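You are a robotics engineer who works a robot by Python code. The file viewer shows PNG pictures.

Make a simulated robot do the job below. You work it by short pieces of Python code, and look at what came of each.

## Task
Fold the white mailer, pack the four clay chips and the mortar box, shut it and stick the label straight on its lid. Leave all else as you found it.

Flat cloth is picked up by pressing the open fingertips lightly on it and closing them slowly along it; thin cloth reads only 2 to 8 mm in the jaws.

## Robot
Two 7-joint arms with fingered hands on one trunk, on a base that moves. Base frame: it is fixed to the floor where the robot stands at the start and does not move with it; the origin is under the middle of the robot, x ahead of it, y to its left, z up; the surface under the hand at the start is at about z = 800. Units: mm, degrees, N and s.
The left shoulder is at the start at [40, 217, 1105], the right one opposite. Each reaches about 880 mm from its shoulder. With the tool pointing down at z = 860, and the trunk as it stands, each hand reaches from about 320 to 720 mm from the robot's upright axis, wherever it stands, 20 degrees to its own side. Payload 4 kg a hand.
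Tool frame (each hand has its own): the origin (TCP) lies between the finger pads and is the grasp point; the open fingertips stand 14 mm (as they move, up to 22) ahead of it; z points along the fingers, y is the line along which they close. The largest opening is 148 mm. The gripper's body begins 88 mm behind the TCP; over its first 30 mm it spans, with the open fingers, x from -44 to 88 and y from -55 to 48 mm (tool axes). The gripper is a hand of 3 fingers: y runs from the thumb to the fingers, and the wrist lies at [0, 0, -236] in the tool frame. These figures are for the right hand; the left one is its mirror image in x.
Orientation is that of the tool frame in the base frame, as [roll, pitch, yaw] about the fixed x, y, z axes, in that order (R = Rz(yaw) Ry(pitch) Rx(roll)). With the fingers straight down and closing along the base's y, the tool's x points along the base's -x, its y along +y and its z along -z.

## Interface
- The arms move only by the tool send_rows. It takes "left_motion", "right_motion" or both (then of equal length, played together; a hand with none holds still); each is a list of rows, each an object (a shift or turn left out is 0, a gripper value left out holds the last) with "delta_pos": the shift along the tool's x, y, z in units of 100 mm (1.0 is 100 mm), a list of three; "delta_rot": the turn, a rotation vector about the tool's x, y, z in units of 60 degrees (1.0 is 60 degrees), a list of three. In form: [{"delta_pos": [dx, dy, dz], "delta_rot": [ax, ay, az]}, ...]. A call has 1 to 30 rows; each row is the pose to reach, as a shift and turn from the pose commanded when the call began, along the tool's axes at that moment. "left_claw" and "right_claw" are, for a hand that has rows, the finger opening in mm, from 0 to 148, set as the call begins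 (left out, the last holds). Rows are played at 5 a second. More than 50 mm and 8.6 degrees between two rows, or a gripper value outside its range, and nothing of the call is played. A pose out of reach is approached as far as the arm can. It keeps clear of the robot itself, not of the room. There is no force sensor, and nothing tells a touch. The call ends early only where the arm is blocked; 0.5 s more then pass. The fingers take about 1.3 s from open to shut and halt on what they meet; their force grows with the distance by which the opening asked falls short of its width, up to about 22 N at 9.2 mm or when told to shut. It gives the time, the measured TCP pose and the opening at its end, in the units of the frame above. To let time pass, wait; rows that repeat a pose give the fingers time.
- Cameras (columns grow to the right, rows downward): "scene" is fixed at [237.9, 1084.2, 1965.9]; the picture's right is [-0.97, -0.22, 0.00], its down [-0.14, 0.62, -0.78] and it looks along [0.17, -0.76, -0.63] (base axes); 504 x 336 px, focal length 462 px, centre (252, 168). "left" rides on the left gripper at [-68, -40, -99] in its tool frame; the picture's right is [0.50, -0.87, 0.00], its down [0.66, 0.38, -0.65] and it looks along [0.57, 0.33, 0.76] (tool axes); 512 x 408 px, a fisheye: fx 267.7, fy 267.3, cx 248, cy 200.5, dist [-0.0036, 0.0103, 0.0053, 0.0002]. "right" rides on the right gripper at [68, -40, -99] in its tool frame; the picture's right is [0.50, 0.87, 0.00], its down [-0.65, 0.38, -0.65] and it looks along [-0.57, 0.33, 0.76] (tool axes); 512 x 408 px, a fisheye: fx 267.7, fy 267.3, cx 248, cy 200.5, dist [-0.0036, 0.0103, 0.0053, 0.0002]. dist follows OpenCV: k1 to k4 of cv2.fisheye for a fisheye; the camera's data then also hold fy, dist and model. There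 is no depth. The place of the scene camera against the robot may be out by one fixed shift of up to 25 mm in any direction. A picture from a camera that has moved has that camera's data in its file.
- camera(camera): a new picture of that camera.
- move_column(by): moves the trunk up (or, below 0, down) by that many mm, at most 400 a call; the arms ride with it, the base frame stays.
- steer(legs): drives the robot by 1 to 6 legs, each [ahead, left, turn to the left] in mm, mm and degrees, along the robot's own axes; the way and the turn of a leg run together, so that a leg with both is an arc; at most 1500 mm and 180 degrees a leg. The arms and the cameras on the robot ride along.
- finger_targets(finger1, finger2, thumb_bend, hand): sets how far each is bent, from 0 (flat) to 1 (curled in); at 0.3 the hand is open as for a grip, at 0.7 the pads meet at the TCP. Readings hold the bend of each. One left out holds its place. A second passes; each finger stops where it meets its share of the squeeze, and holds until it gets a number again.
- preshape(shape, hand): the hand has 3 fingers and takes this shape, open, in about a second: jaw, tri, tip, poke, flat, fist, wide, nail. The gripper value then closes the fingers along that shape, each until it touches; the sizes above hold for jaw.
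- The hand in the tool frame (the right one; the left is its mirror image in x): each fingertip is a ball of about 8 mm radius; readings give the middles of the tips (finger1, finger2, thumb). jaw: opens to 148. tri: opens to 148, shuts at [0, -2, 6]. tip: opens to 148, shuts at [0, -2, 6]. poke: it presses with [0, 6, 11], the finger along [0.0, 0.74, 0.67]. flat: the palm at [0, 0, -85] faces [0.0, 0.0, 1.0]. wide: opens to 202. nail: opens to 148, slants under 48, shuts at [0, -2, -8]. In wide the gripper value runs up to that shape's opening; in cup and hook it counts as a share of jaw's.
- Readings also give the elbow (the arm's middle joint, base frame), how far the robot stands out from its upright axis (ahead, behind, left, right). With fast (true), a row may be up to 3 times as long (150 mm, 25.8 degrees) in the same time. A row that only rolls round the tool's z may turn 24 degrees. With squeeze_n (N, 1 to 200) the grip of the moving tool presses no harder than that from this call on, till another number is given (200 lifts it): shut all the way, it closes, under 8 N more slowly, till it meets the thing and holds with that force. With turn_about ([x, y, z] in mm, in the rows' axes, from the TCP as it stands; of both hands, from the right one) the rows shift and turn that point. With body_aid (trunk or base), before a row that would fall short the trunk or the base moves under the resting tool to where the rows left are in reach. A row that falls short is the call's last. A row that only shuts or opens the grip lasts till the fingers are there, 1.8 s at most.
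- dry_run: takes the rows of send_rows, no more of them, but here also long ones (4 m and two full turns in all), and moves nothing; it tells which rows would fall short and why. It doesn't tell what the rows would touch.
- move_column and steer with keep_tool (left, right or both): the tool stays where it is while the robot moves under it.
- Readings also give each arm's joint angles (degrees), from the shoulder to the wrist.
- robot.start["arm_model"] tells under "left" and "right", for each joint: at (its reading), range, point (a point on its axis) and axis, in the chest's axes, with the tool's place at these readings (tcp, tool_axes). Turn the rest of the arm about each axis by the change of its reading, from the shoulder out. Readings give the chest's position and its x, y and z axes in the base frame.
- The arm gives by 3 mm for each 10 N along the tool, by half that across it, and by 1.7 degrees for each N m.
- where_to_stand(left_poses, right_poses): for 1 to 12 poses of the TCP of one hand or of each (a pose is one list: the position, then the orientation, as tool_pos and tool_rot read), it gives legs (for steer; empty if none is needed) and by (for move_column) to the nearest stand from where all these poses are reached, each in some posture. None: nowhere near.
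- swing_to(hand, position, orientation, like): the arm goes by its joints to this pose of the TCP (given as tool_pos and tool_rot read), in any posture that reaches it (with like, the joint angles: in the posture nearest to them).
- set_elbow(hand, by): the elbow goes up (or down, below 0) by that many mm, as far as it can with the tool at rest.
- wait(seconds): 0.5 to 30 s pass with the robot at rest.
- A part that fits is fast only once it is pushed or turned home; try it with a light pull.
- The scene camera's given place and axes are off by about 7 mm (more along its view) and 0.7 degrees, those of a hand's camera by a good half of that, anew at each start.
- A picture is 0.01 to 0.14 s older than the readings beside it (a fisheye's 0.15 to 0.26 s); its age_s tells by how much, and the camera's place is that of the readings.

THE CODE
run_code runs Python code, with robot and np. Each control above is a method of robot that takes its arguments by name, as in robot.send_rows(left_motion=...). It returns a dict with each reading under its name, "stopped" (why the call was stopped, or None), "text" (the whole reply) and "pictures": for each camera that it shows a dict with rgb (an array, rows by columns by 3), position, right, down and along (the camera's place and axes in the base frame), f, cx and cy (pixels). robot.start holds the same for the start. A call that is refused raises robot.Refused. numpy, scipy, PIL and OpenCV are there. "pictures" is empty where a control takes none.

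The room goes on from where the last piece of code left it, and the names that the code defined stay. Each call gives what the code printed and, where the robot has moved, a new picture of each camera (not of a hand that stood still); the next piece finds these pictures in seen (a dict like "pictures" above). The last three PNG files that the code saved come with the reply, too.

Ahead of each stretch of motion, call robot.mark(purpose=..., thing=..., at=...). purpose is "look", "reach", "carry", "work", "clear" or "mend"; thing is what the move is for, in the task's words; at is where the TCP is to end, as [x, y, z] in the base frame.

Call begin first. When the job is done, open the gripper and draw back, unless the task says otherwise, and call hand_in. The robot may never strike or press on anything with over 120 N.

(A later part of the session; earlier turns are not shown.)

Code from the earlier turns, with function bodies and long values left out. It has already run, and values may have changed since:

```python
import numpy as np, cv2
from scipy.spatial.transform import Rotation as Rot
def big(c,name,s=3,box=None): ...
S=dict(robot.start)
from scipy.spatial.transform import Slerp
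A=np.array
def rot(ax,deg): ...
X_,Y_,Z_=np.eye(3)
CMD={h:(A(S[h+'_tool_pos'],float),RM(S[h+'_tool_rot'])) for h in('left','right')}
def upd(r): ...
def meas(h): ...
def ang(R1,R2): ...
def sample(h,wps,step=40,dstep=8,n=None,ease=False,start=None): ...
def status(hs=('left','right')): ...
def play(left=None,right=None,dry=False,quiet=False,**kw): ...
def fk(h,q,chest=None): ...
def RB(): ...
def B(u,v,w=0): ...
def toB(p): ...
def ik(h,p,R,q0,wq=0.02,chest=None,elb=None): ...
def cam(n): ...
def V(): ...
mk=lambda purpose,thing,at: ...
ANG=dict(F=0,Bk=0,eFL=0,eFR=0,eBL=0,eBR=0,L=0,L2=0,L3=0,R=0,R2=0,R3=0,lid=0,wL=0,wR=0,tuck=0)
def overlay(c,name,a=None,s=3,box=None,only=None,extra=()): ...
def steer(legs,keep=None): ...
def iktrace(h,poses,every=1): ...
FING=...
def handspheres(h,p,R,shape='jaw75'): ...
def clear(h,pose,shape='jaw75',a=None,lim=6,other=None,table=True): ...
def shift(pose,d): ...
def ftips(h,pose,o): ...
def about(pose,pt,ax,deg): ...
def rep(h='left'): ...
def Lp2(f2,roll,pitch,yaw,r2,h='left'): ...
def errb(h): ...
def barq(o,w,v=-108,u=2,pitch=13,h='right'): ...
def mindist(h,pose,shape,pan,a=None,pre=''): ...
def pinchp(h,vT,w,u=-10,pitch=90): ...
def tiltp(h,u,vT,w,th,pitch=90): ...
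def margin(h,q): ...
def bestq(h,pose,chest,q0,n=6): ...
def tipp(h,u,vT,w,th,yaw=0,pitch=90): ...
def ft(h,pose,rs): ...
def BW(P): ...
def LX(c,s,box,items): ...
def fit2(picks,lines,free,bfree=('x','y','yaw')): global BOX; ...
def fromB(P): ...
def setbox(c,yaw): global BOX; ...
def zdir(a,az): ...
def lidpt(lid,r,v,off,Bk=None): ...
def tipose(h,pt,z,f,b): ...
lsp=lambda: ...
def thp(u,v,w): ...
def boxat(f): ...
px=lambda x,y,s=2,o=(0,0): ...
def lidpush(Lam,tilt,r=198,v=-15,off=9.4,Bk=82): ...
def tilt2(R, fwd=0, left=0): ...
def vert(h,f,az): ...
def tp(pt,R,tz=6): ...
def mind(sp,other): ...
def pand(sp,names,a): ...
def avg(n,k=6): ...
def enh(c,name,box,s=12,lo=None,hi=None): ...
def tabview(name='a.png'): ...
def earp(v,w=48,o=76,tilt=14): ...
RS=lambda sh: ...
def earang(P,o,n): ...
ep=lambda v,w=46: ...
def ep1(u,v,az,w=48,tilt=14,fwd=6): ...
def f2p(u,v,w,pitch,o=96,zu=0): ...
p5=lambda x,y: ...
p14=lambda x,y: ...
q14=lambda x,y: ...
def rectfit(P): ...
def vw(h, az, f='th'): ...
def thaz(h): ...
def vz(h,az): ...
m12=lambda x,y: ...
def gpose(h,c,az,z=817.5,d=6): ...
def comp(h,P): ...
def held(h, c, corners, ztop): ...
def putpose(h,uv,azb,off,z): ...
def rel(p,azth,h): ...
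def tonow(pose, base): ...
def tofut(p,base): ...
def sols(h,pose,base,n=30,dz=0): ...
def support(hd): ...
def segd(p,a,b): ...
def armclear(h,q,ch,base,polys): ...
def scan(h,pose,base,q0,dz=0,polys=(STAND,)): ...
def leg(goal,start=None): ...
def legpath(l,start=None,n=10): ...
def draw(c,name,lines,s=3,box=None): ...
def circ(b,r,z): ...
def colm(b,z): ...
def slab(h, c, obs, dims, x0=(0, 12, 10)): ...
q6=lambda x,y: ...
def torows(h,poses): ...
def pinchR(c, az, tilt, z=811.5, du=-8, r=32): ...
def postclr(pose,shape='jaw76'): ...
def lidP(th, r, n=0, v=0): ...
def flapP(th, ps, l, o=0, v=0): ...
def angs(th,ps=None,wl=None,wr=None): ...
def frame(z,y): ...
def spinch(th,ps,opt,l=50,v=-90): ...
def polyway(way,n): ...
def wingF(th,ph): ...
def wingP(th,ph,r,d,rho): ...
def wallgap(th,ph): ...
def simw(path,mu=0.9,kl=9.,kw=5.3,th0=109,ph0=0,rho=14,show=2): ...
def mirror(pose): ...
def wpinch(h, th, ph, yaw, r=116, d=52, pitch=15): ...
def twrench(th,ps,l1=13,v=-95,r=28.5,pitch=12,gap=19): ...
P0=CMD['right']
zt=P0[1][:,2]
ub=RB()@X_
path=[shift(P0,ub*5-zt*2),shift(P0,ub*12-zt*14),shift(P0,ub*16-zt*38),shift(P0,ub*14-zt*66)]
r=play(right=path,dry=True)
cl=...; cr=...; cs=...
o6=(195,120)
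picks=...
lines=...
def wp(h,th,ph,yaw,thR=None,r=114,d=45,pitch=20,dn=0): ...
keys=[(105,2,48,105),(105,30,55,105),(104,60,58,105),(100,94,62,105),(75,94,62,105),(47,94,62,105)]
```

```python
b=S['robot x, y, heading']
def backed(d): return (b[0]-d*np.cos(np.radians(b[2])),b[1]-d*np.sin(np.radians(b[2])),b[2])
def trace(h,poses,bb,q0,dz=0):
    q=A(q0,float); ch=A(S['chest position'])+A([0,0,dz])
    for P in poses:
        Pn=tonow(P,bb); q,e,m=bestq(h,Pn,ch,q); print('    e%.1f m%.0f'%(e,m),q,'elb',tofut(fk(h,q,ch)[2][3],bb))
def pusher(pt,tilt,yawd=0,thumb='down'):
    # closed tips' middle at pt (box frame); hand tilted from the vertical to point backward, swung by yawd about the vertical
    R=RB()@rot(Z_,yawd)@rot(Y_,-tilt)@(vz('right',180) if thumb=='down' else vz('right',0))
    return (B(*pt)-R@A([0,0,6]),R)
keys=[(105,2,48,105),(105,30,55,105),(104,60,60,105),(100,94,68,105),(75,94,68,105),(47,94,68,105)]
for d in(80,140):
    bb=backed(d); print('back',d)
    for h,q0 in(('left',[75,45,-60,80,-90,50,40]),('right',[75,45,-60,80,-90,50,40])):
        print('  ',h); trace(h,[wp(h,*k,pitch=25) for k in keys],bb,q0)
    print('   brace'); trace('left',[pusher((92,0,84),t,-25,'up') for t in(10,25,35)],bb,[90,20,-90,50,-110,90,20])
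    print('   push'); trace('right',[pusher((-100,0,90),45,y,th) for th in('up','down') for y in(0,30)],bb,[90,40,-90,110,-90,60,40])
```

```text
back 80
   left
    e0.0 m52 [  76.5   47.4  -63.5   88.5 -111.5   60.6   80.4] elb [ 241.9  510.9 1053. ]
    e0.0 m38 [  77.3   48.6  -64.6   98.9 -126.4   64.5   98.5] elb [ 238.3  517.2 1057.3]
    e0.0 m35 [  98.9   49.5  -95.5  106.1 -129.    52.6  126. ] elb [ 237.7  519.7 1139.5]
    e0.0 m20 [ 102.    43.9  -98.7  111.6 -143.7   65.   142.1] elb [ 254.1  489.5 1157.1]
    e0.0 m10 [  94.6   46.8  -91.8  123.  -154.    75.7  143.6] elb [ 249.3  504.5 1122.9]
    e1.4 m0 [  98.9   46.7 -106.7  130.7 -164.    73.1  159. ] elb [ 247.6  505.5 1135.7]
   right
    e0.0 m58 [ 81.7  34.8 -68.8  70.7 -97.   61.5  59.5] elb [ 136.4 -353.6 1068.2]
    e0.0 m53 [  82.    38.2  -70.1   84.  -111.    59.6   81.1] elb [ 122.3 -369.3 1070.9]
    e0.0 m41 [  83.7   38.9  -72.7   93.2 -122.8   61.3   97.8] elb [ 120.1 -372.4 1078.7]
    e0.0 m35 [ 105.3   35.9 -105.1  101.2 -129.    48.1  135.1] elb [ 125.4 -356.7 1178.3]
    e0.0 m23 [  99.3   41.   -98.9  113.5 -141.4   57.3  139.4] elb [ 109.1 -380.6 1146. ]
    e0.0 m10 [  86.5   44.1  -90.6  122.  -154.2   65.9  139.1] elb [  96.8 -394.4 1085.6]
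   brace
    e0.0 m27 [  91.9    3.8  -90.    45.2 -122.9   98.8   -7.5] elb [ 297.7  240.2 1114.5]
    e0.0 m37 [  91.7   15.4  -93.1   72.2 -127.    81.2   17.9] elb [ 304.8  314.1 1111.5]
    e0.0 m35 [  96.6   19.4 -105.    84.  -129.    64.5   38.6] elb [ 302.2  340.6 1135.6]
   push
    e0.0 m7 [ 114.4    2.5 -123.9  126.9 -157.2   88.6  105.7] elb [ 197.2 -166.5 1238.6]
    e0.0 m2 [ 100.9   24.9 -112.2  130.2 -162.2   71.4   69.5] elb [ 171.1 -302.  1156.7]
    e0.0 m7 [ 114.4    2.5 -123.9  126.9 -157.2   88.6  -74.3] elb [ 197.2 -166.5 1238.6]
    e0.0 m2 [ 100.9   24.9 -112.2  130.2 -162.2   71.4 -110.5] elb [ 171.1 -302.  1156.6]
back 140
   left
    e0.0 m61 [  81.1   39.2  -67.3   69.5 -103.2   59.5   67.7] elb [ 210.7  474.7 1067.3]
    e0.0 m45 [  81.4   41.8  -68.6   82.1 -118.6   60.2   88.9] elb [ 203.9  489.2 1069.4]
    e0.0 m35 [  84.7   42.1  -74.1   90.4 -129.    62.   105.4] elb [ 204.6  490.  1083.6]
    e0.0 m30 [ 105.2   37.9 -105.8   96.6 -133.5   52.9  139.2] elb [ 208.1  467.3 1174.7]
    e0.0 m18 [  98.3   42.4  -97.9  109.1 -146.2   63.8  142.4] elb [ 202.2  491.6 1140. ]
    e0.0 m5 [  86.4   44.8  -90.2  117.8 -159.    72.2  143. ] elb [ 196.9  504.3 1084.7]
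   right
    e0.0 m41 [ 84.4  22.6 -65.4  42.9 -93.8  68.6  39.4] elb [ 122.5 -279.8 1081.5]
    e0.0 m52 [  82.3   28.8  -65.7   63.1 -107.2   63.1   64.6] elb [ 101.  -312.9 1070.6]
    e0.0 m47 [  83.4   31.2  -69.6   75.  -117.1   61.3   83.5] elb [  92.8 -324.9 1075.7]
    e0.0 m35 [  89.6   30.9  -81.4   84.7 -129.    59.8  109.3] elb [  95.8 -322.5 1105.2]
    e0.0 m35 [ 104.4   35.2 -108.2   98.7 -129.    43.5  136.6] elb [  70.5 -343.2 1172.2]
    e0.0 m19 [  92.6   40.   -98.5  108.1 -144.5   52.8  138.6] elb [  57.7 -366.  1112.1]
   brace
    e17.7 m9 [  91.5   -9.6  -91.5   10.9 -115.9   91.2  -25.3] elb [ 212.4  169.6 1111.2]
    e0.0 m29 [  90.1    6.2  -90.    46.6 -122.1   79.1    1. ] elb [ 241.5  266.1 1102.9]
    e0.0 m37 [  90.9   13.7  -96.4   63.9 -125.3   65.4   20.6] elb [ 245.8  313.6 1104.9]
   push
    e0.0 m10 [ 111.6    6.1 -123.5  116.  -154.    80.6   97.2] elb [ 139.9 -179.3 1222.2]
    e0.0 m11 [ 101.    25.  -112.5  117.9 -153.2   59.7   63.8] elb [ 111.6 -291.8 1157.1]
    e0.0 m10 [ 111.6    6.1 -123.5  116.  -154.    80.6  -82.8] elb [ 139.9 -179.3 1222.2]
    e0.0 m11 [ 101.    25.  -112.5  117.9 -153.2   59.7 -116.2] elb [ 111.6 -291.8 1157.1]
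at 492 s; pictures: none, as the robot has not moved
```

```python
for d,dz in((100,-110),(100,-170)):
    bb=backed(d); print('back',d,dz)
    for h,q0 in(('left',[75,45,-60,80,-90,50,40]),('right',[75,45,-60,80,-90,50,40])):
        print('  ',h); trace(h,[wp(h,*k,pitch=25) for k in keys],bb,q0,dz)
    print('   brace'); trace('left',[pusher((92,0,84),t,-25,'up') for t in(10,25,35)],bb,[90,20,-90,50,-110,90,20],dz)
    print('   push'); trace('right',[pusher((-100,0,90),45,y,th) for th in('down',) for y in(0,15,30)],bb,[90,40,-90,110,-90,60,40],dz)
```

```text
back 100 -110
   left
    e0.0 m51 [  87.4   41.2  -58.2   77.6 -113.1   76.7   72.3] elb [245.9 480.2 995. ]
    e0.0 m40 [  88.1   42.6  -59.1   88.2 -124.    79.4   87.6] elb [241.8 488.  998.3]
    e0.0 m35 [  93.1   42.9  -66.4   95.3 -129.    79.6  101.4] elb [ 240.3  488.8 1019.7]
    e0.0 m35 [ 110.1   40.5  -91.3  100.8 -129.    72.   125.8] elb [ 232.   476.1 1093.8]
    e0.0 m30 [ 115.9   43.7 -100.   113.7 -132.    69.4  139. ] elb [ 214.4  496.  1111.7]
    e0.0 m19 [ 106.5   46.5  -93.8  124.7 -144.5   77.8  143.5] elb [ 220.7  508.6 1068. ]
   right
    e0.0 m51 [ 93.1  28.5 -66.   56.7 -98.3  75.5  52.4] elb [ 141.7 -318.4 1023.4]
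    e0.0 m55 [  92.7   32.4  -65.9   71.8 -109.2   73.3   72. ] elb [ 127.  -338.6 1020.4]
    e0.0 m46 [  93.5   33.4  -67.    81.6 -118.2   74.3   86.4] elb [ 122.9 -343.2 1024.1]
    e0.0 m36 [  97.9   32.   -73.9   90.  -128.5   76.1  105.4] elb [ 126.3 -335.  1045.7]
    e0.0 m35 [ 101.2   38.2  -81.7  104.1 -129.    72.   118.1] elb [  98.5 -364.  1056.8]
    e0.0 m28 [ 110.5   41.9 -101.3  115.6 -131.5   58.4  138. ] elb [  71.8 -378.8 1089.6]
   brace
    e2.2 m9 [ 101.9  -10.   -90.3   11.4 -121.5  110.2  -32.8] elb [ 243.4  161.5 1065.8]
    e0.0 m34 [ 101.2   11.5  -90.    60.7 -121.2   90.4    4.8] elb [ 277.7  293.5 1063.3]
    e0.0 m39 [ 101.6   17.8  -93.5   75.6 -124.6   78.1   21.2] elb [ 278.   334.  1062.6]
   push
    e0.0 m21 [ 118.7   11.6 -106.9  122.6   91.9  -93.8  139.2] elb [ 150.7 -213.5 1160.1]
    e0.0 m18 [ 121.8   17.9 -112.   125.8   80.1  -74.1  120.6] elb [ 129.2 -250.8 1171.1]
    e0.0 m19 [ 119.8   25.3 -112.   125.3   75.5  -59.2   97.1] elb [ 115.  -294.1 1153.4]
back 100 -170
   left
    e0.0 m48 [  93.4   37.7  -55.4   71.5 -115.8   85.4   68.3] elb [252.8 461.6 967.5]
    e0.0 m39 [  94.    39.1  -56.1   82.2 -125.1   87.9   82.4] elb [248.9 469.6 969.8]
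    e0.0 m35 [  97.9   39.5  -62.2   89.3 -129.    88.2   94.7] elb [245.9 470.7 987.5]
    e0.0 m35 [ 109.9   37.9  -80.5   94.7 -129.    83.4  114.7] elb [ 236.5  461.6 1041.4]
    e0.0 m35 [ 114.4   42.4  -87.4  108.2 -129.    80.9  126.7] elb [ 218.4  488.2 1053.2]
    e0.0 m23 [ 116.7   45.4  -95.6  120.5 -133.5   76.7  140.1] elb [ 207.1  505.6 1054.6]
   right
    e0.0 m47 [  97.8   24.1  -59.3   48.6 -105.7   85.8   47.9] elb [ 151.8 -295.1  994.9]
    e0.0 m49 [  96.4   28.2  -58.6   64.9 -115.1   84.3   66.4] elb [ 139.1 -317.6  985.9]
    e0.0 m41 [  96.6   29.2  -59.2   75.1 -122.6   85.6   79.4] elb [ 135.4 -322.8  986.3]
    e0.0 m35 [ 101.1   28.7  -67.4   83.7 -129.    85.2   97.4] elb [ 134.  -317.9 1008.6]
    e0.0 m35 [ 101.7   35.2  -71.3   98.7 -129.    83.7  108.2] elb [ 108.9 -350.  1006.6]
    e0.0 m32 [ 106.9   41.3  -85.2  111.7 -127.5   72.3  123.9] elb [  78.  -376.4 1020.9]
   brace
    e10.8 m9 [ 106.9   -9.8  -86.2   11.  -126.4  114.7  -35.3] elb [ 235.6  164.  1037.7]
    e0.0 m32 [ 107.     9.1  -90.    54.2 -118.    95.4   -1.5] elb [ 267.5  279.9 1039.4]
    e0.0 m39 [ 106.7   16.3  -91.5   71.1 -121.1   83.3   14.9] elb [ 270.5  326.  1035. ]
   push
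    e0.0 m25 [ 129.7   12.  -108.   119.1   99.2  -85.5  130.6] elb [ 113.4 -209.3 1157.7]
    e0.0 m22 [ 131.5   18.4 -112.   122.2   90.   -67.9  111.8] elb [  94.4 -247.3 1160. ]
    e0.0 m22 [ 129.1   25.4 -112.   121.8   87.9  -54.9   88.2] elb [  85.6 -288.9 1140. ]
at 492 s; pictures: none, as the robot has not moved
```

```python
bb=backed(100)
for t in(0,0.3,0.6,1):
    d=-100*t*A([np.cos(np.radians(b[2])),np.sin(np.radians(b[2])),0])
    print(clear('left',shift(meas('left'),d),'jaw44',lim=20,table=False),'|',clear('right',shift(meas('right'),d),'jaw50',lim=20,table=False))
mk('reach','wings of the mailer',wp('right',105,20,52)[0])
steer([[-100,0,0]])
upd(robot.move_column(by=-120,keep_tool='both')); print(S['stopped'],S['chest position'])
for h in CMD: CMD[h]=meas(h)
status()
cl=avg('left',3); cr=avg('right',3); cs=avg('scene',4); overlay(cr,'/tmp/r.png',s=2); overlay(cl,'/tmp/l.png',s=2); overlay(cs,'/tmp/s.png',s=6,box=(195,120,345,285))
```

```text
f2tip/wL:7 f22/wL:12 f1tip/wL:17 | 
 | 
 | 
 | 
base [-160.1  105.1  -10.5] None
left pos [481.2 242.3 982.5] err [-2.7  6.4 -2.1] angerr 0.2 open 42.8 bend [0.58, 0.58, 0.59] q [58.3, 40.2, -24.8, 63.5, -99.2, 107.1, 10.7] elb [212.7, 492.2, 973.0]
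right pos [ 419.5 -138.7 1070.9] err [-0.6  6.1  0.1] angerr 0.7 open 50.7 bend [0.56, 0.57, 0.56] q [88.2, 33.7, -75.8, 46.9, -59.7, 106.0, -96.5] elb [126.0, -345.0, 1099.6]
None [-154.4, 108.0, 983.1]
left pos [480.2 242.8 984. ] err [0. 0. 0.] angerr 0.0 open 42.8 bend [0.58, 0.58, 0.59] q [72.4, 40.1, -26.2, 62.0, -101.8, 113.5, 18.7] elb [235.6, 484.7, 920.9]
right pos [ 419.2 -140.4 1070.1] err [0. 0. 0.] angerr 0.0 open 50.7 bend [0.56, 0.57, 0.56] q [101.3, 27.8, -77.6, 33.4, -63.7, 119.0, -96.0] elb [141.4, -311.3, 1054.8]
at 497 s; pictures: scene, right, left, r.png, l.png, s.png
```

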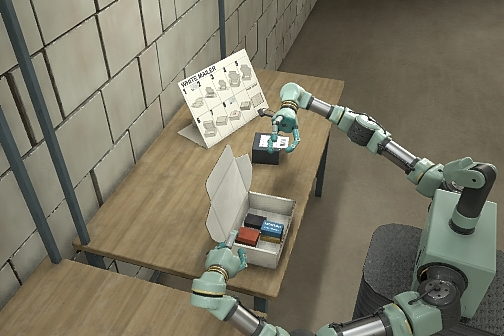

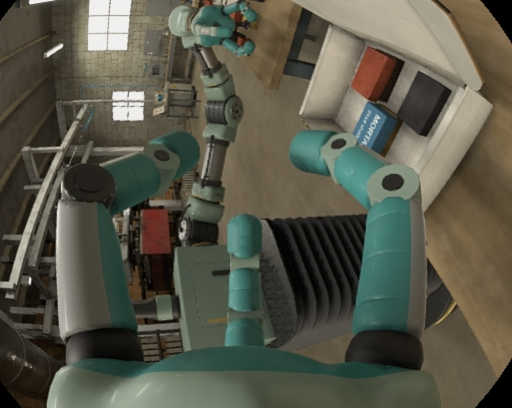

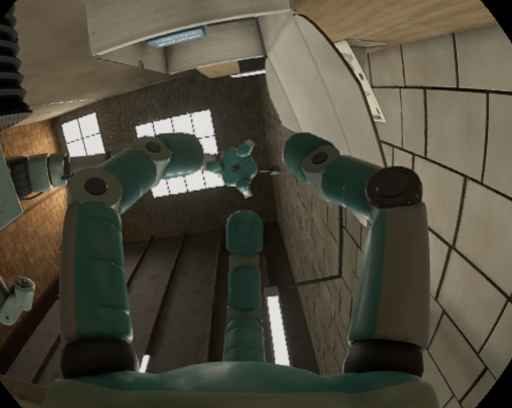

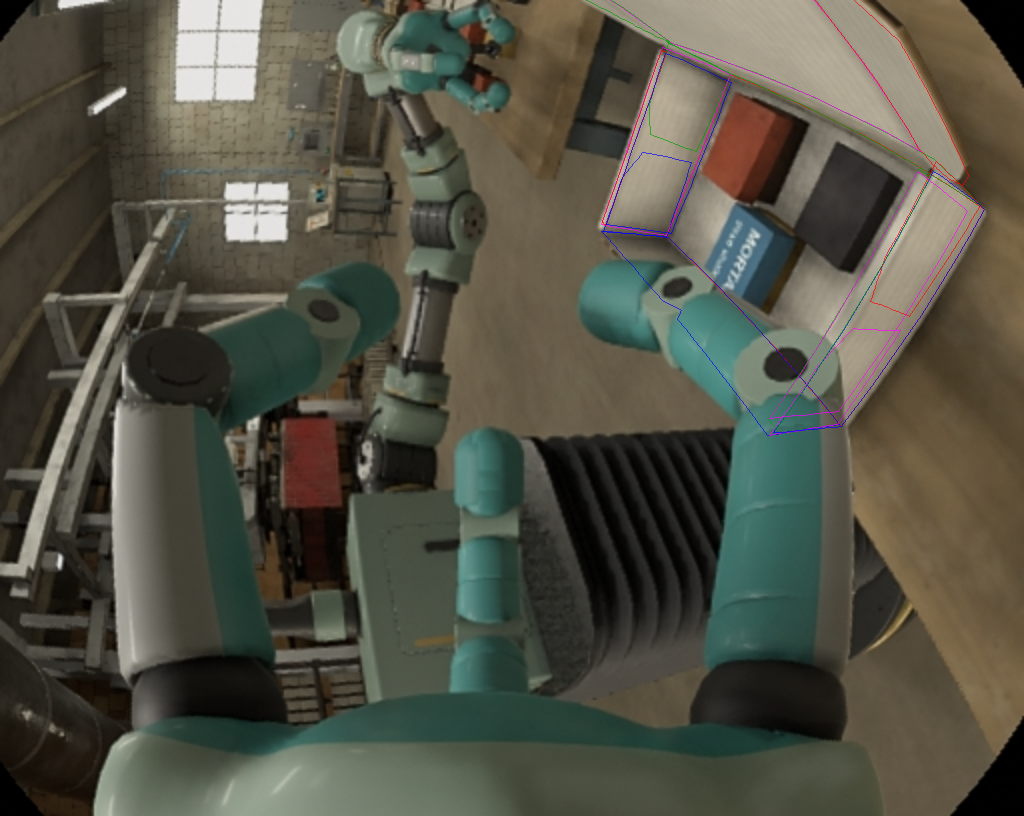

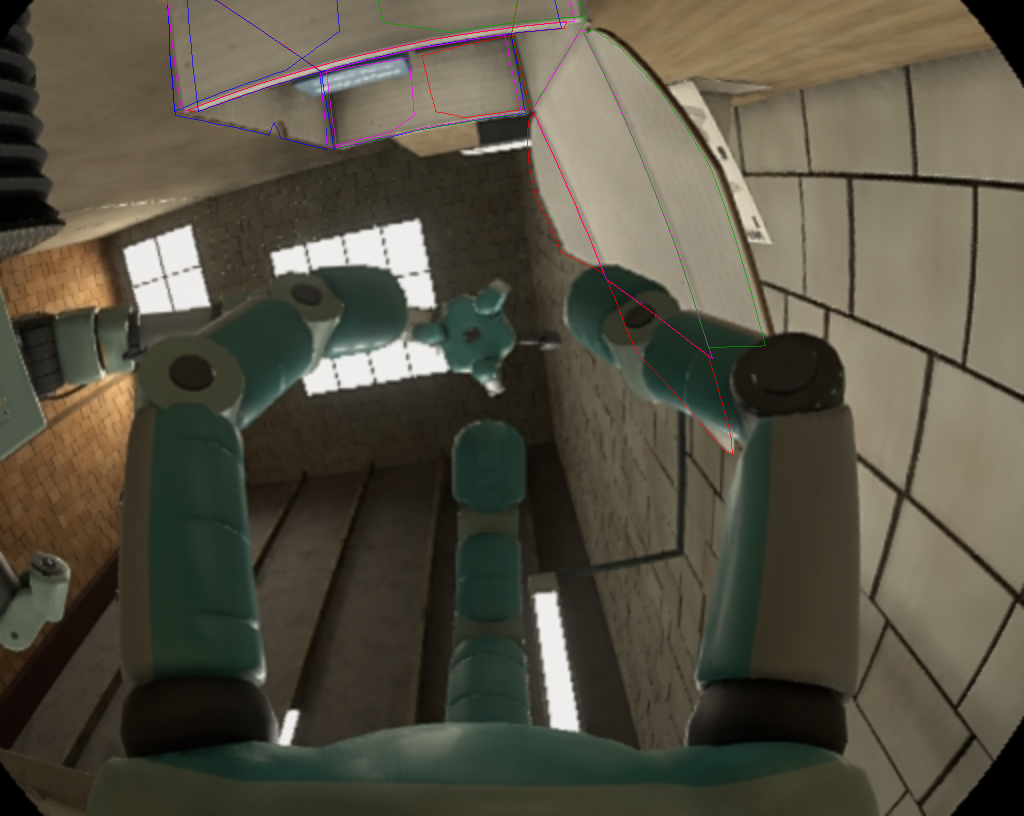

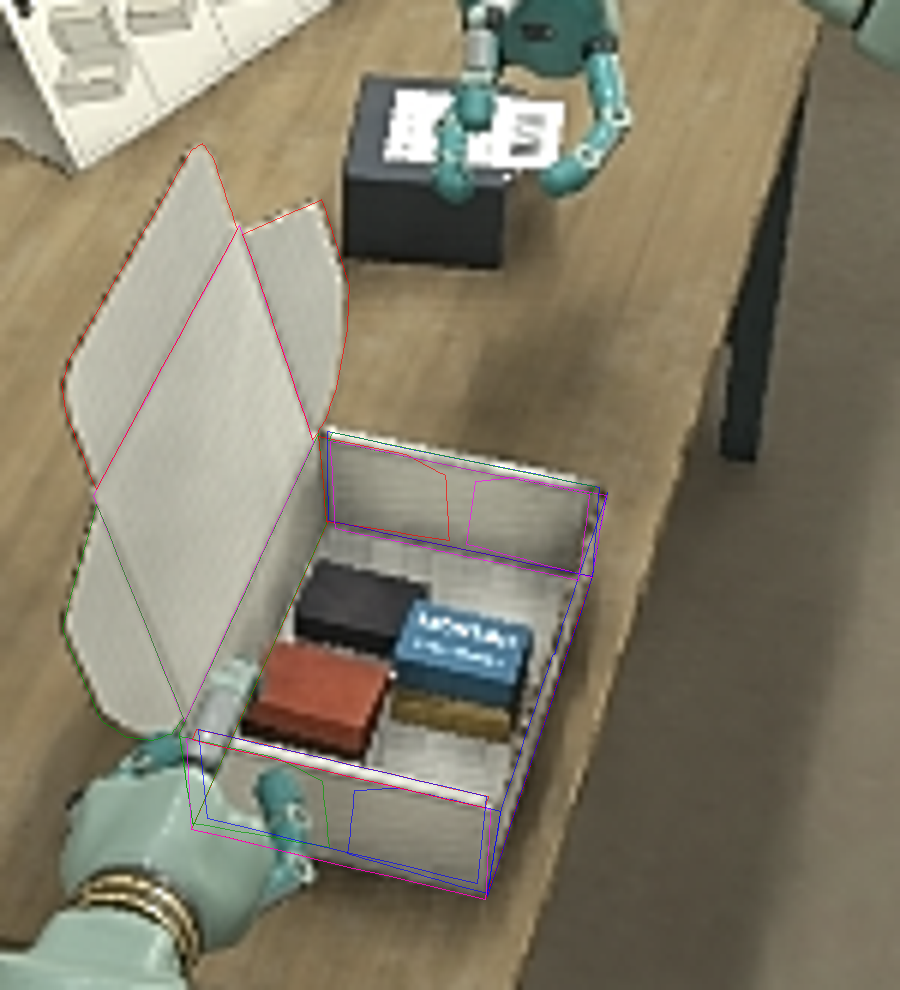

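```python
PIT=22
GL=wp('left',105.5,4,48,105,d=43,pitch=PIT); GR=wp('right',105.5,21,54,105,d=44,pitch=PIT)
def backoff(P,d): return shift(P,-P[1][:,2]*d)
preL=backoff(GL,50); preR=backoff(GR,50)
print(ang(CMD['left'][1],preL[1]),ang(CMD['right'][1],preR[1]))
n=16
AL=sample('left',[preL],n=n)
sl=Slerp([0,1],Rot.from_matrix([CMD['right'][1],preR[1]]))
AR=sample('right',[(B(15,-200,235),sl(0.55).as_matrix()),preR],n=n)
for a_,b_ in list(zip(AL,AR))+[(backoff(GL,d),backoff(GR,d)) for d in(35,20,8)]:
    s_=clear('left',a_,'jaw56',lim=15)+'|'+clear('right',b_,'jaw56',lim=15)
    if len(s_)>1: print(toB(a_[0]),toB(b_[0]),s_)
keys=[(105,30,55,105),(104,60,60,105),(100,94,68,105),(75,94,68,105),(47,94,68,105)]
FL=[wp('left',*k,pitch=PIT) for k in keys]; FR=[wp('right',*k,pitch=PIT) for k in keys]
iktrace('left',AL[3::4]+[GL]+FL); iktrace('right',AR[3::4]+[GR]+FR)
play(left=AL+[GL]+FL,right=AR+[GR]+FR,dry=True);
```

```text
37.89615071006586 112.79813438608839
[ 90.  180.8 206.1] [  75.5 -175.8  210.2] thtip/wL:15|
[ 98.6 171.5 198. ] [  84.9 -167.6  201.8] thtip/wL:6 th2/wL:10 f2tip/wL:14|thtip/wR:10 th2/wR:14
[105.4 164.1 191.6] [  92.4 -161.1  195.2] f2tip/wL:4 thtip/wL:6 th2/wL:8 f22/wL:9|f2tip/wR:7 f22/wR:11 thtip/wR:13 th2/wR:14
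0 e0.0 [  71.8   39.8  -24.4   68.9 -107.6  106.3   31.2] elb [236.  486.6 919. ] wr [ -9.9 423.1 282.4]
1 e0.0 [  72.2   39.5  -24.4   75.6 -115.   101.4   43.3] elb [237.3 484.8 921. ] wr [-27.2 399.4 303.8]
2 e0.0 [  73.9   38.8  -26.3   80.9 -123.9   98.9   54.4] elb [241.3 479.6 928.1] wr [-41.6 370.2 323.7]
3 e0.0 [  76.8   37.6  -30.    84.5 -133.8   98.7   64.4] elb [247.6 470.6 940.1] wr [-52.5 336.4 341.6]
4 e0.0 [  75.4   32.5  -31.2   79.7 -136.    94.1   64. ] elb [258.3 440.9 928.5] wr [-24.1 305.3 314.6]
5 e0.0 [  75.2   33.8  -33.2   90.  -144.5   97.5   76. ] elb [255.5 447.7 927.5] wr [-60.1 279.8 324.3]
6 e0.0 [  76.4   33.2  -36.4   97.1 -151.9  101.9   85.1] elb [258.2 442.8 932.8] wr [-88.2 246.8 331. ]
7 e0.0 [  81.2   31.6  -45.7  102.6 -161.   107.1   97.8] elb [265.5 429.4 954.7] wr [-115.3  192.9  334.5]
8 e0.0 [  80.3   36.3  -49.3  115.3 -161.   109.   106.7] elb [255.1 456.4 950.6] wr [-163.8  192.9  313. ]
9 e0.1 [  79.7   41.9  -58.2  126.2 -161.   103.7  119.8] elb [240.5 486.5 947.3] wr [-201.5  192.9  267.3]
0 e0.2 [ 95.6  40.1 -74.2  56.8 -52.8  87.  -52.3] elb [  94.5 -372.7 1021.6] wr [ -47.3 -406.8  306.4]
1 e0.1 [ 96.9  48.4 -79.2  73.4 -51.4  62.9 -12.2] elb [  54.4 -406.1 1021.8] wr [ -89.4 -399.8  301. ]
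2 e0.1 [106.4  47.8 -92.3  79.9 -59.1  48.3  31.2] elb [  49.8 -402.4 1058.7] wr [ -99.8 -361.   318.9]
3 e0.1 [ 116.8   39.7 -106.8   76.2  -67.2   48.    69. ] elb [  70.7 -366.2 1111.7] wr [ -81.7 -312.5  349.5]
4 e0.0 [ 112.3   34.2 -106.1   70.7  -66.7   45.    68.7] elb [ 102.4 -341.4 1097.3] wr [ -50.4 -285.1  321.7]
5 e0.0 [ 114.    34.9 -107.8   74.1  -68.4   43.    73.4] elb [  96.1 -344.8 1104.4] wr [ -60.1 -279.9  324.1]
6 e0.1 [ 120.9   34.3 -115.5   83.7  -77.6   36.1   94.8] elb [  83.3 -340.1 1135.7] wr [ -88.  -246.9  331. ]
7 e0.2 [ 126.5   30.1 -120.6   92.1  -99.5   36.3  126.7] elb [  82.2 -317.  1167.4] wr [-115.1 -193.1  334.6]
8 e0.1 [ 127.5   35.3 -120.2  106.  -115.7   39.2  142. ] elb [  61.3 -342.7 1162.9] wr [-163.6 -193.   313. ]
9 e0.1 [ 122.8   39.7 -118.3  117.4 -133.8   44.9  154.2] elb [  57.5 -365.6 1133.9] wr [-201.3 -193.   267.2]
every row is in reach
left fingertips at the last pose, as now bent (base frame): [[402.0, 128.0, 906.0], [431.0, 118.0, 948.0], [436.0, 163.0, 922.0]]
right fingertips at the last pose, as now bent (base frame): [[384.0, -65.0, 904.0], [418.0, -60.0, 949.0], [416.0, -109.0, 922.0]]
at 497 s; pictures: scene
```

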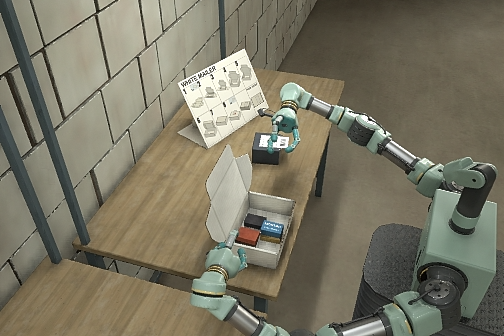

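```python
play(left=AL,right=AR,left_claw=56,right_claw=56)
cl=avg('left',3); cr=avg('right',3); cs=avg('scene',2); overlay(cr,'/tmp/r.png',s=2); overlay(cl,'/tmp/l.png',s=2); overlay(cs,'/tmp/s.png',s=6,box=(195,120,345,285))
```

```text
["left joints allow a turn about the tool's z of: [250.0, -120.0]", "right joints allow a turn about the tool's z of: [130.0, -240.0]"]
left pos [ 534.1  210.3 1012.6] err [ 0.6 -0.2 -1.7] angerr 0.3 open 55.1 bend [0.55, 0.55, 0.55] q [77.3, 39.1, -31.8, 85.5, -131.3, 96.9, 65.7] elb [245.7, 477.0, 941.5]
right pos [ 490.1 -159.  1016.5] err [-0.1  2.5 -2. ] angerr 0.2 open 56.2 bend [0.55, 0.55, 0.54] q [117.0, 40.4, -105.9, 78.7, -70.0, 47.5, 72.1] elb [68.3, -371.0, 1112.9]
at 501 s; pictures: scene, right, left, r.png, l.png, s.png
```

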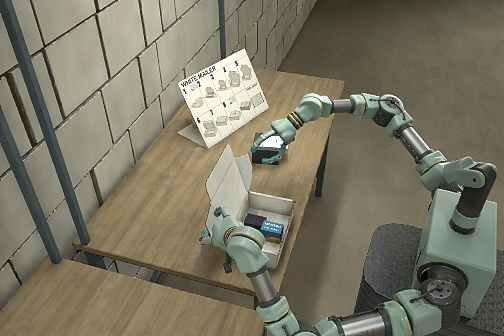

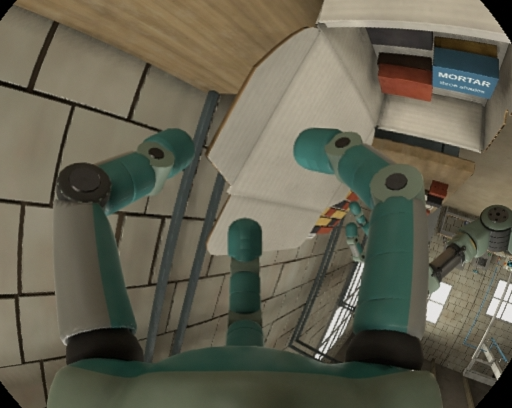

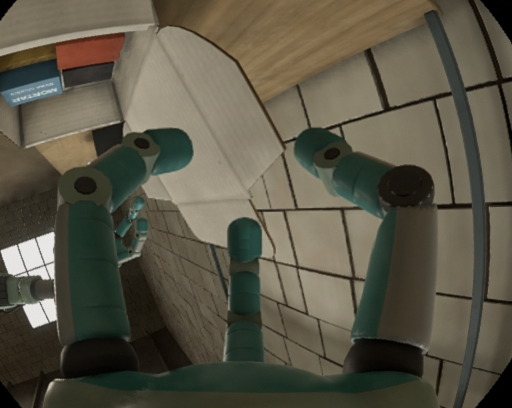

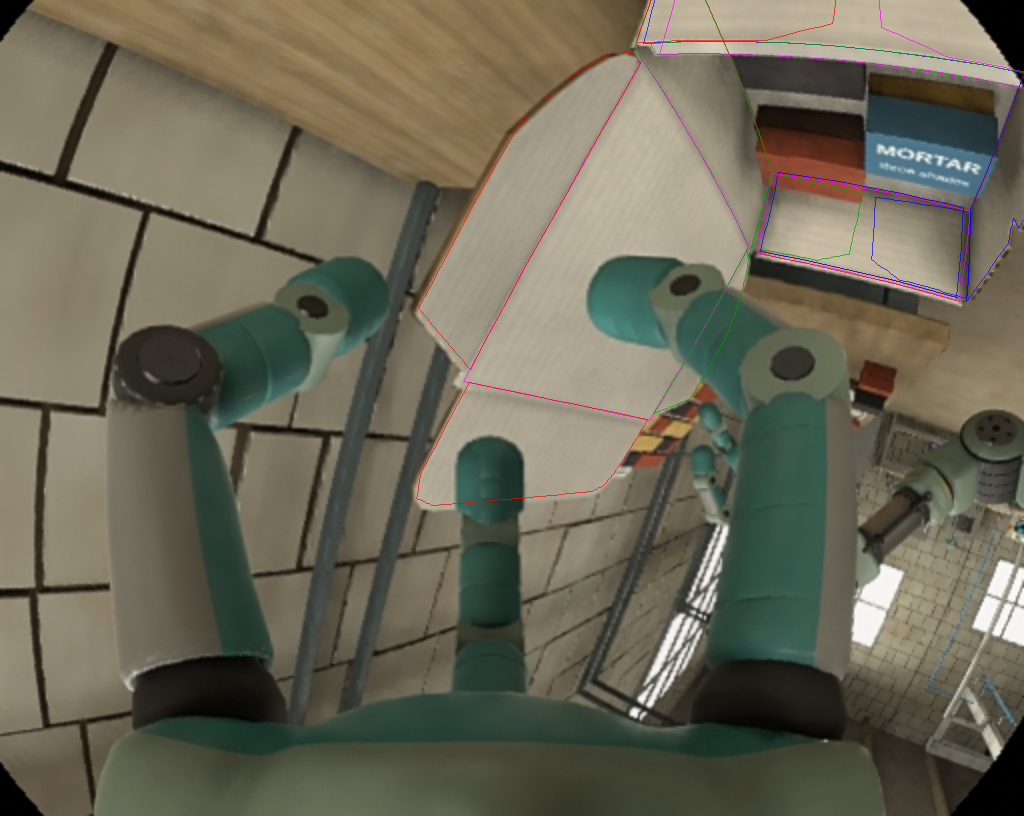

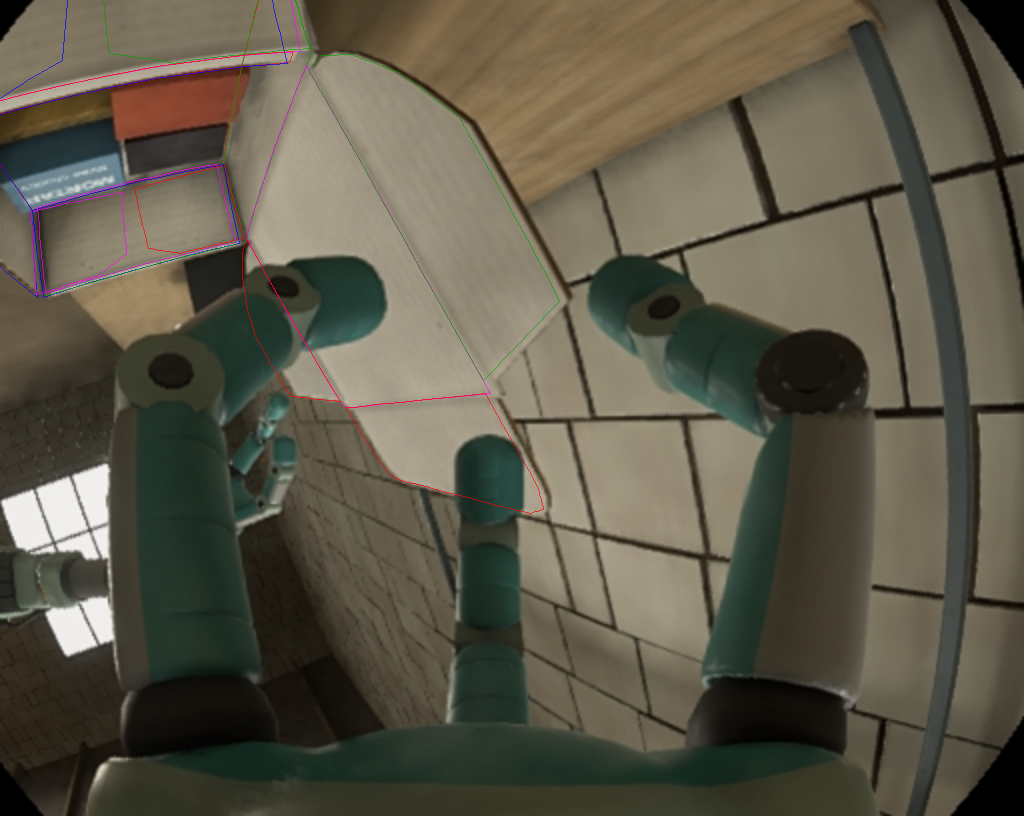

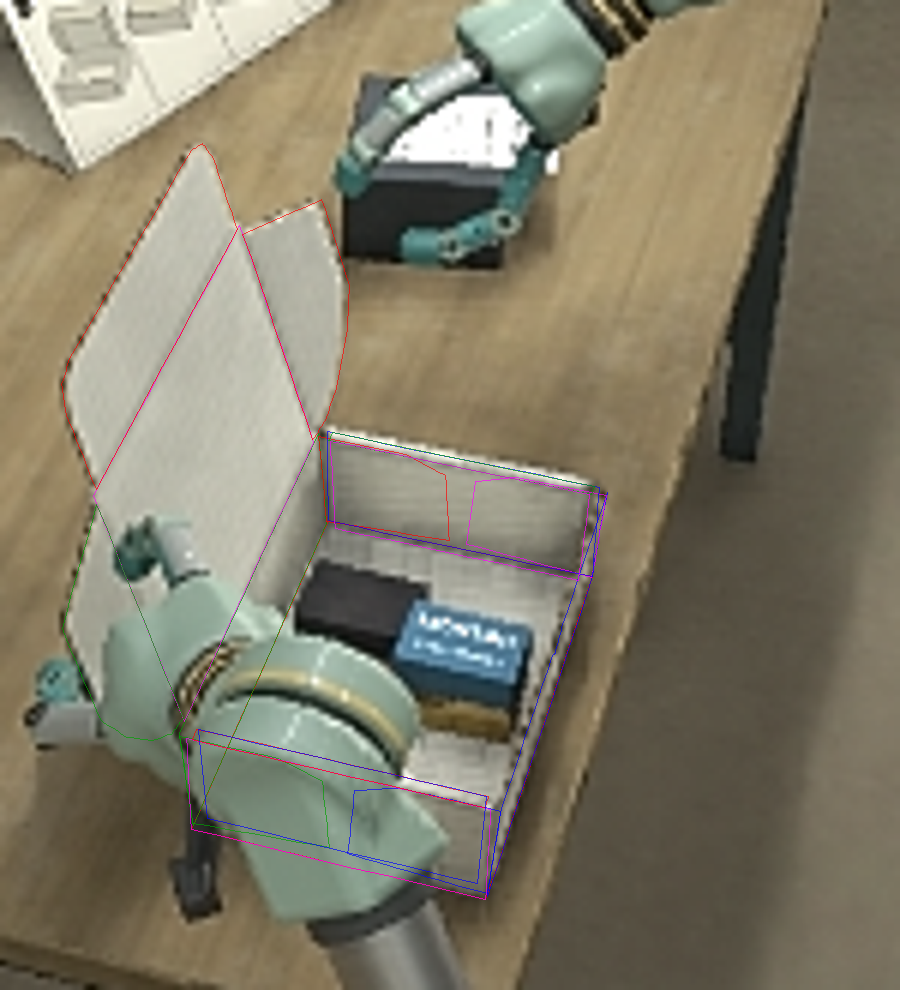

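```python
eL=meas('left')[0]-CMD['left'][0]; eR=meas('right')[0]-CMD['right'][0]
vb=RB()@Y_; ub=RB()@X_
GLc=shift(GL,-eL+vb*1.0+ub*1.5); GRc=shift(GR,-eR)
play(left=[shift(backoff(GLc,28),vb*4),shift(backoff(GLc,12),vb*3),backoff(GLc,4)],right=[shift(backoff(GRc,28),-vb*2),shift(backoff(GRc,12),-vb*1),backoff(GRc,4)],quiet=True)
cl=cam('left'); cr=cam('right'); overlay(cl,'/tmp/l0.png',s=2)
mk('work','wings of the mailer',wp('right',47,94,68,105)[0])
play(left=[GLc]*5,right=[GRc]*5,left_claw=0,right_claw=0,squeeze_n=20)
print(S['left_fingertips'],S['right_fingertips'])
cl=avg('left',2); cr=avg('right',2); overlay(cr,'/tmp/r.png',s=2); overlay(cl,'/tmp/l.png',s=2)
```

```text
["left joints allow a turn about the tool's z of: [250.0, -120.0]", "right joints allow a turn about the tool's z of: [140.0, -240.0]"]
left pos [560.1 177.9 987.1] err [-0.4 -0.6 -1.8] angerr 0.4 open 17.2 bend [0.7, 0.69, 0.59] q [76.2, 34.2, -33.4, 80.3, -133.2, 92.3, 65.0] elb [256.3, 450.2, 933.2]
right pos [ 522.9 -135.9  992.3] err [-0.8  3.2 -0.4] angerr 0.2 open 7.5 bend [0.71, 0.7, 0.65] q [112.4, 34.8, -104.9, 72.3, -69.4, 45.2, 70.9] elb [97.7, -345.9, 1097.0]
[[-7.3, 3.6, 7.4], [6.6, 5.3, 7.0], [0.2, -27.8, 5.8]] [[4.4, 1.8, 6.2], [-6.8, 3.5, 7.0], [0.1, -18.3, 5.7]]
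at 506 s; pictures: scene, right, left, l0.png, r.png, l.png
```

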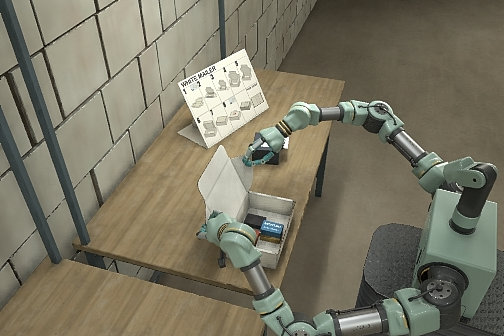

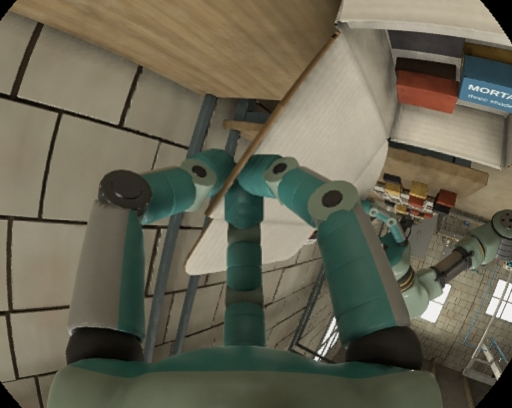

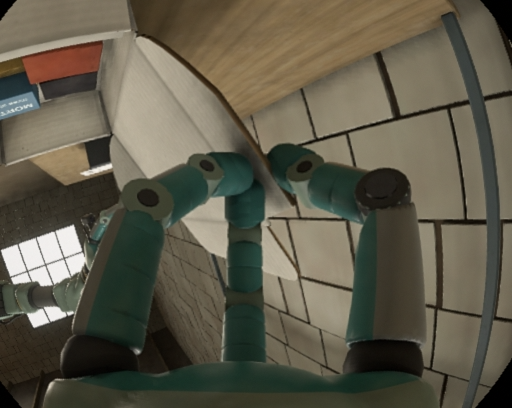

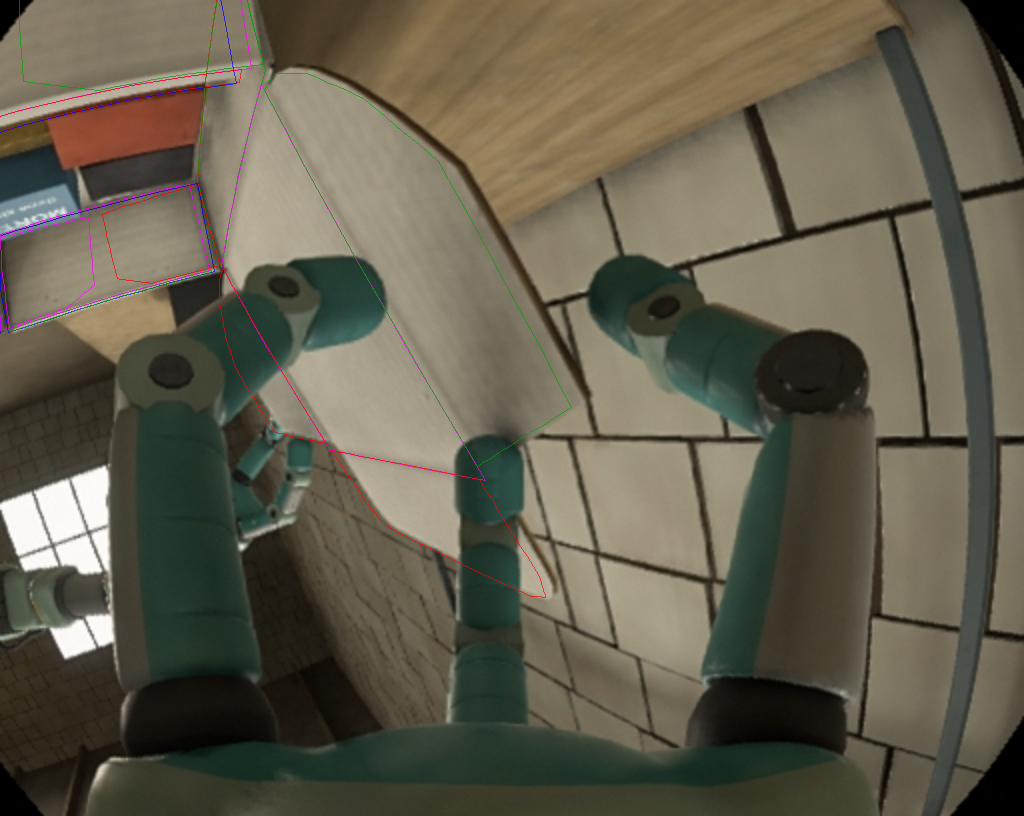

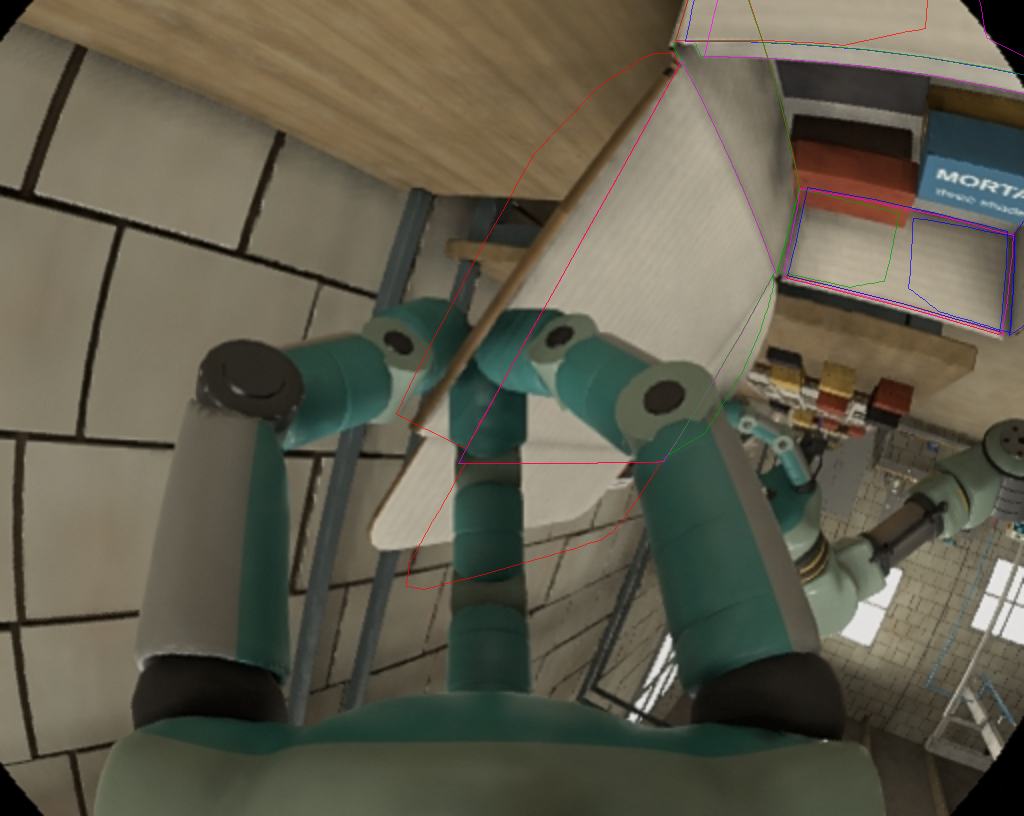

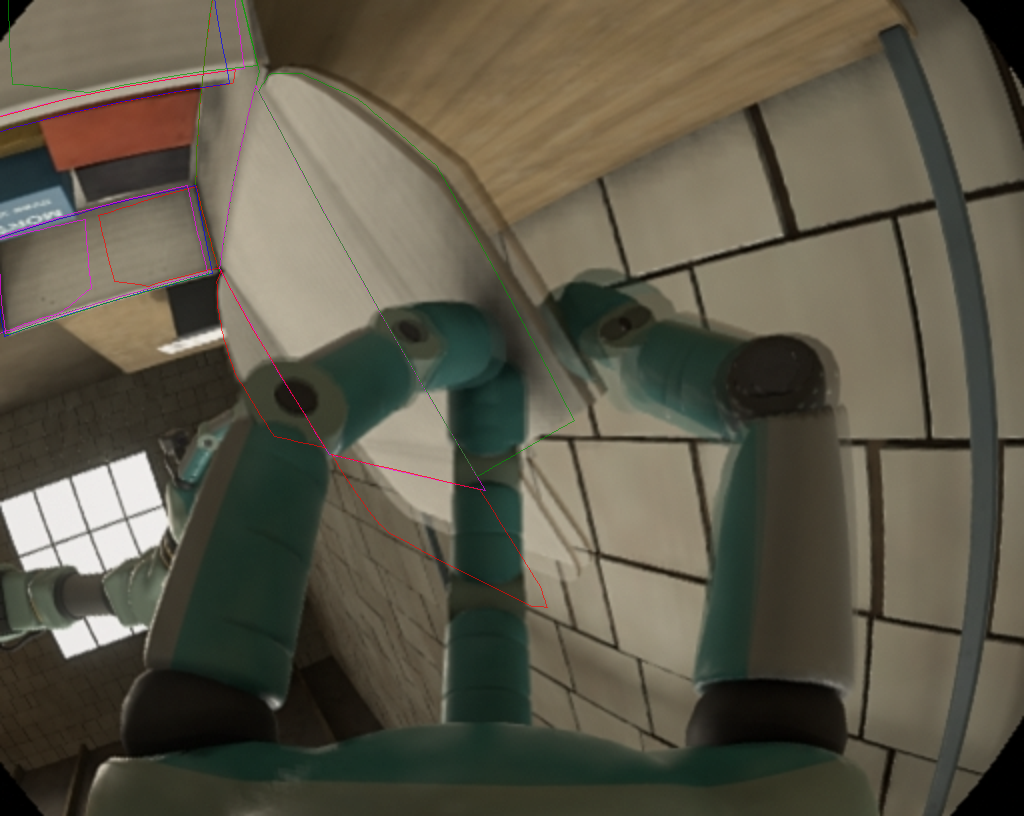

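```python
cl=avg('left',3); cr=avg('right',3); cs=avg('scene',3)
a_=angs(112,0,18,42)
overlay(cr,'/tmp/r.png',a_,s=2); overlay(cl,'/tmp/l.png',a_,s=2); overlay(cs,'/tmp/s.png',a_,s=6,box=(195,120,345,285))
```

```text
at 506 s; pictures: r.png, l.png, s.png
```

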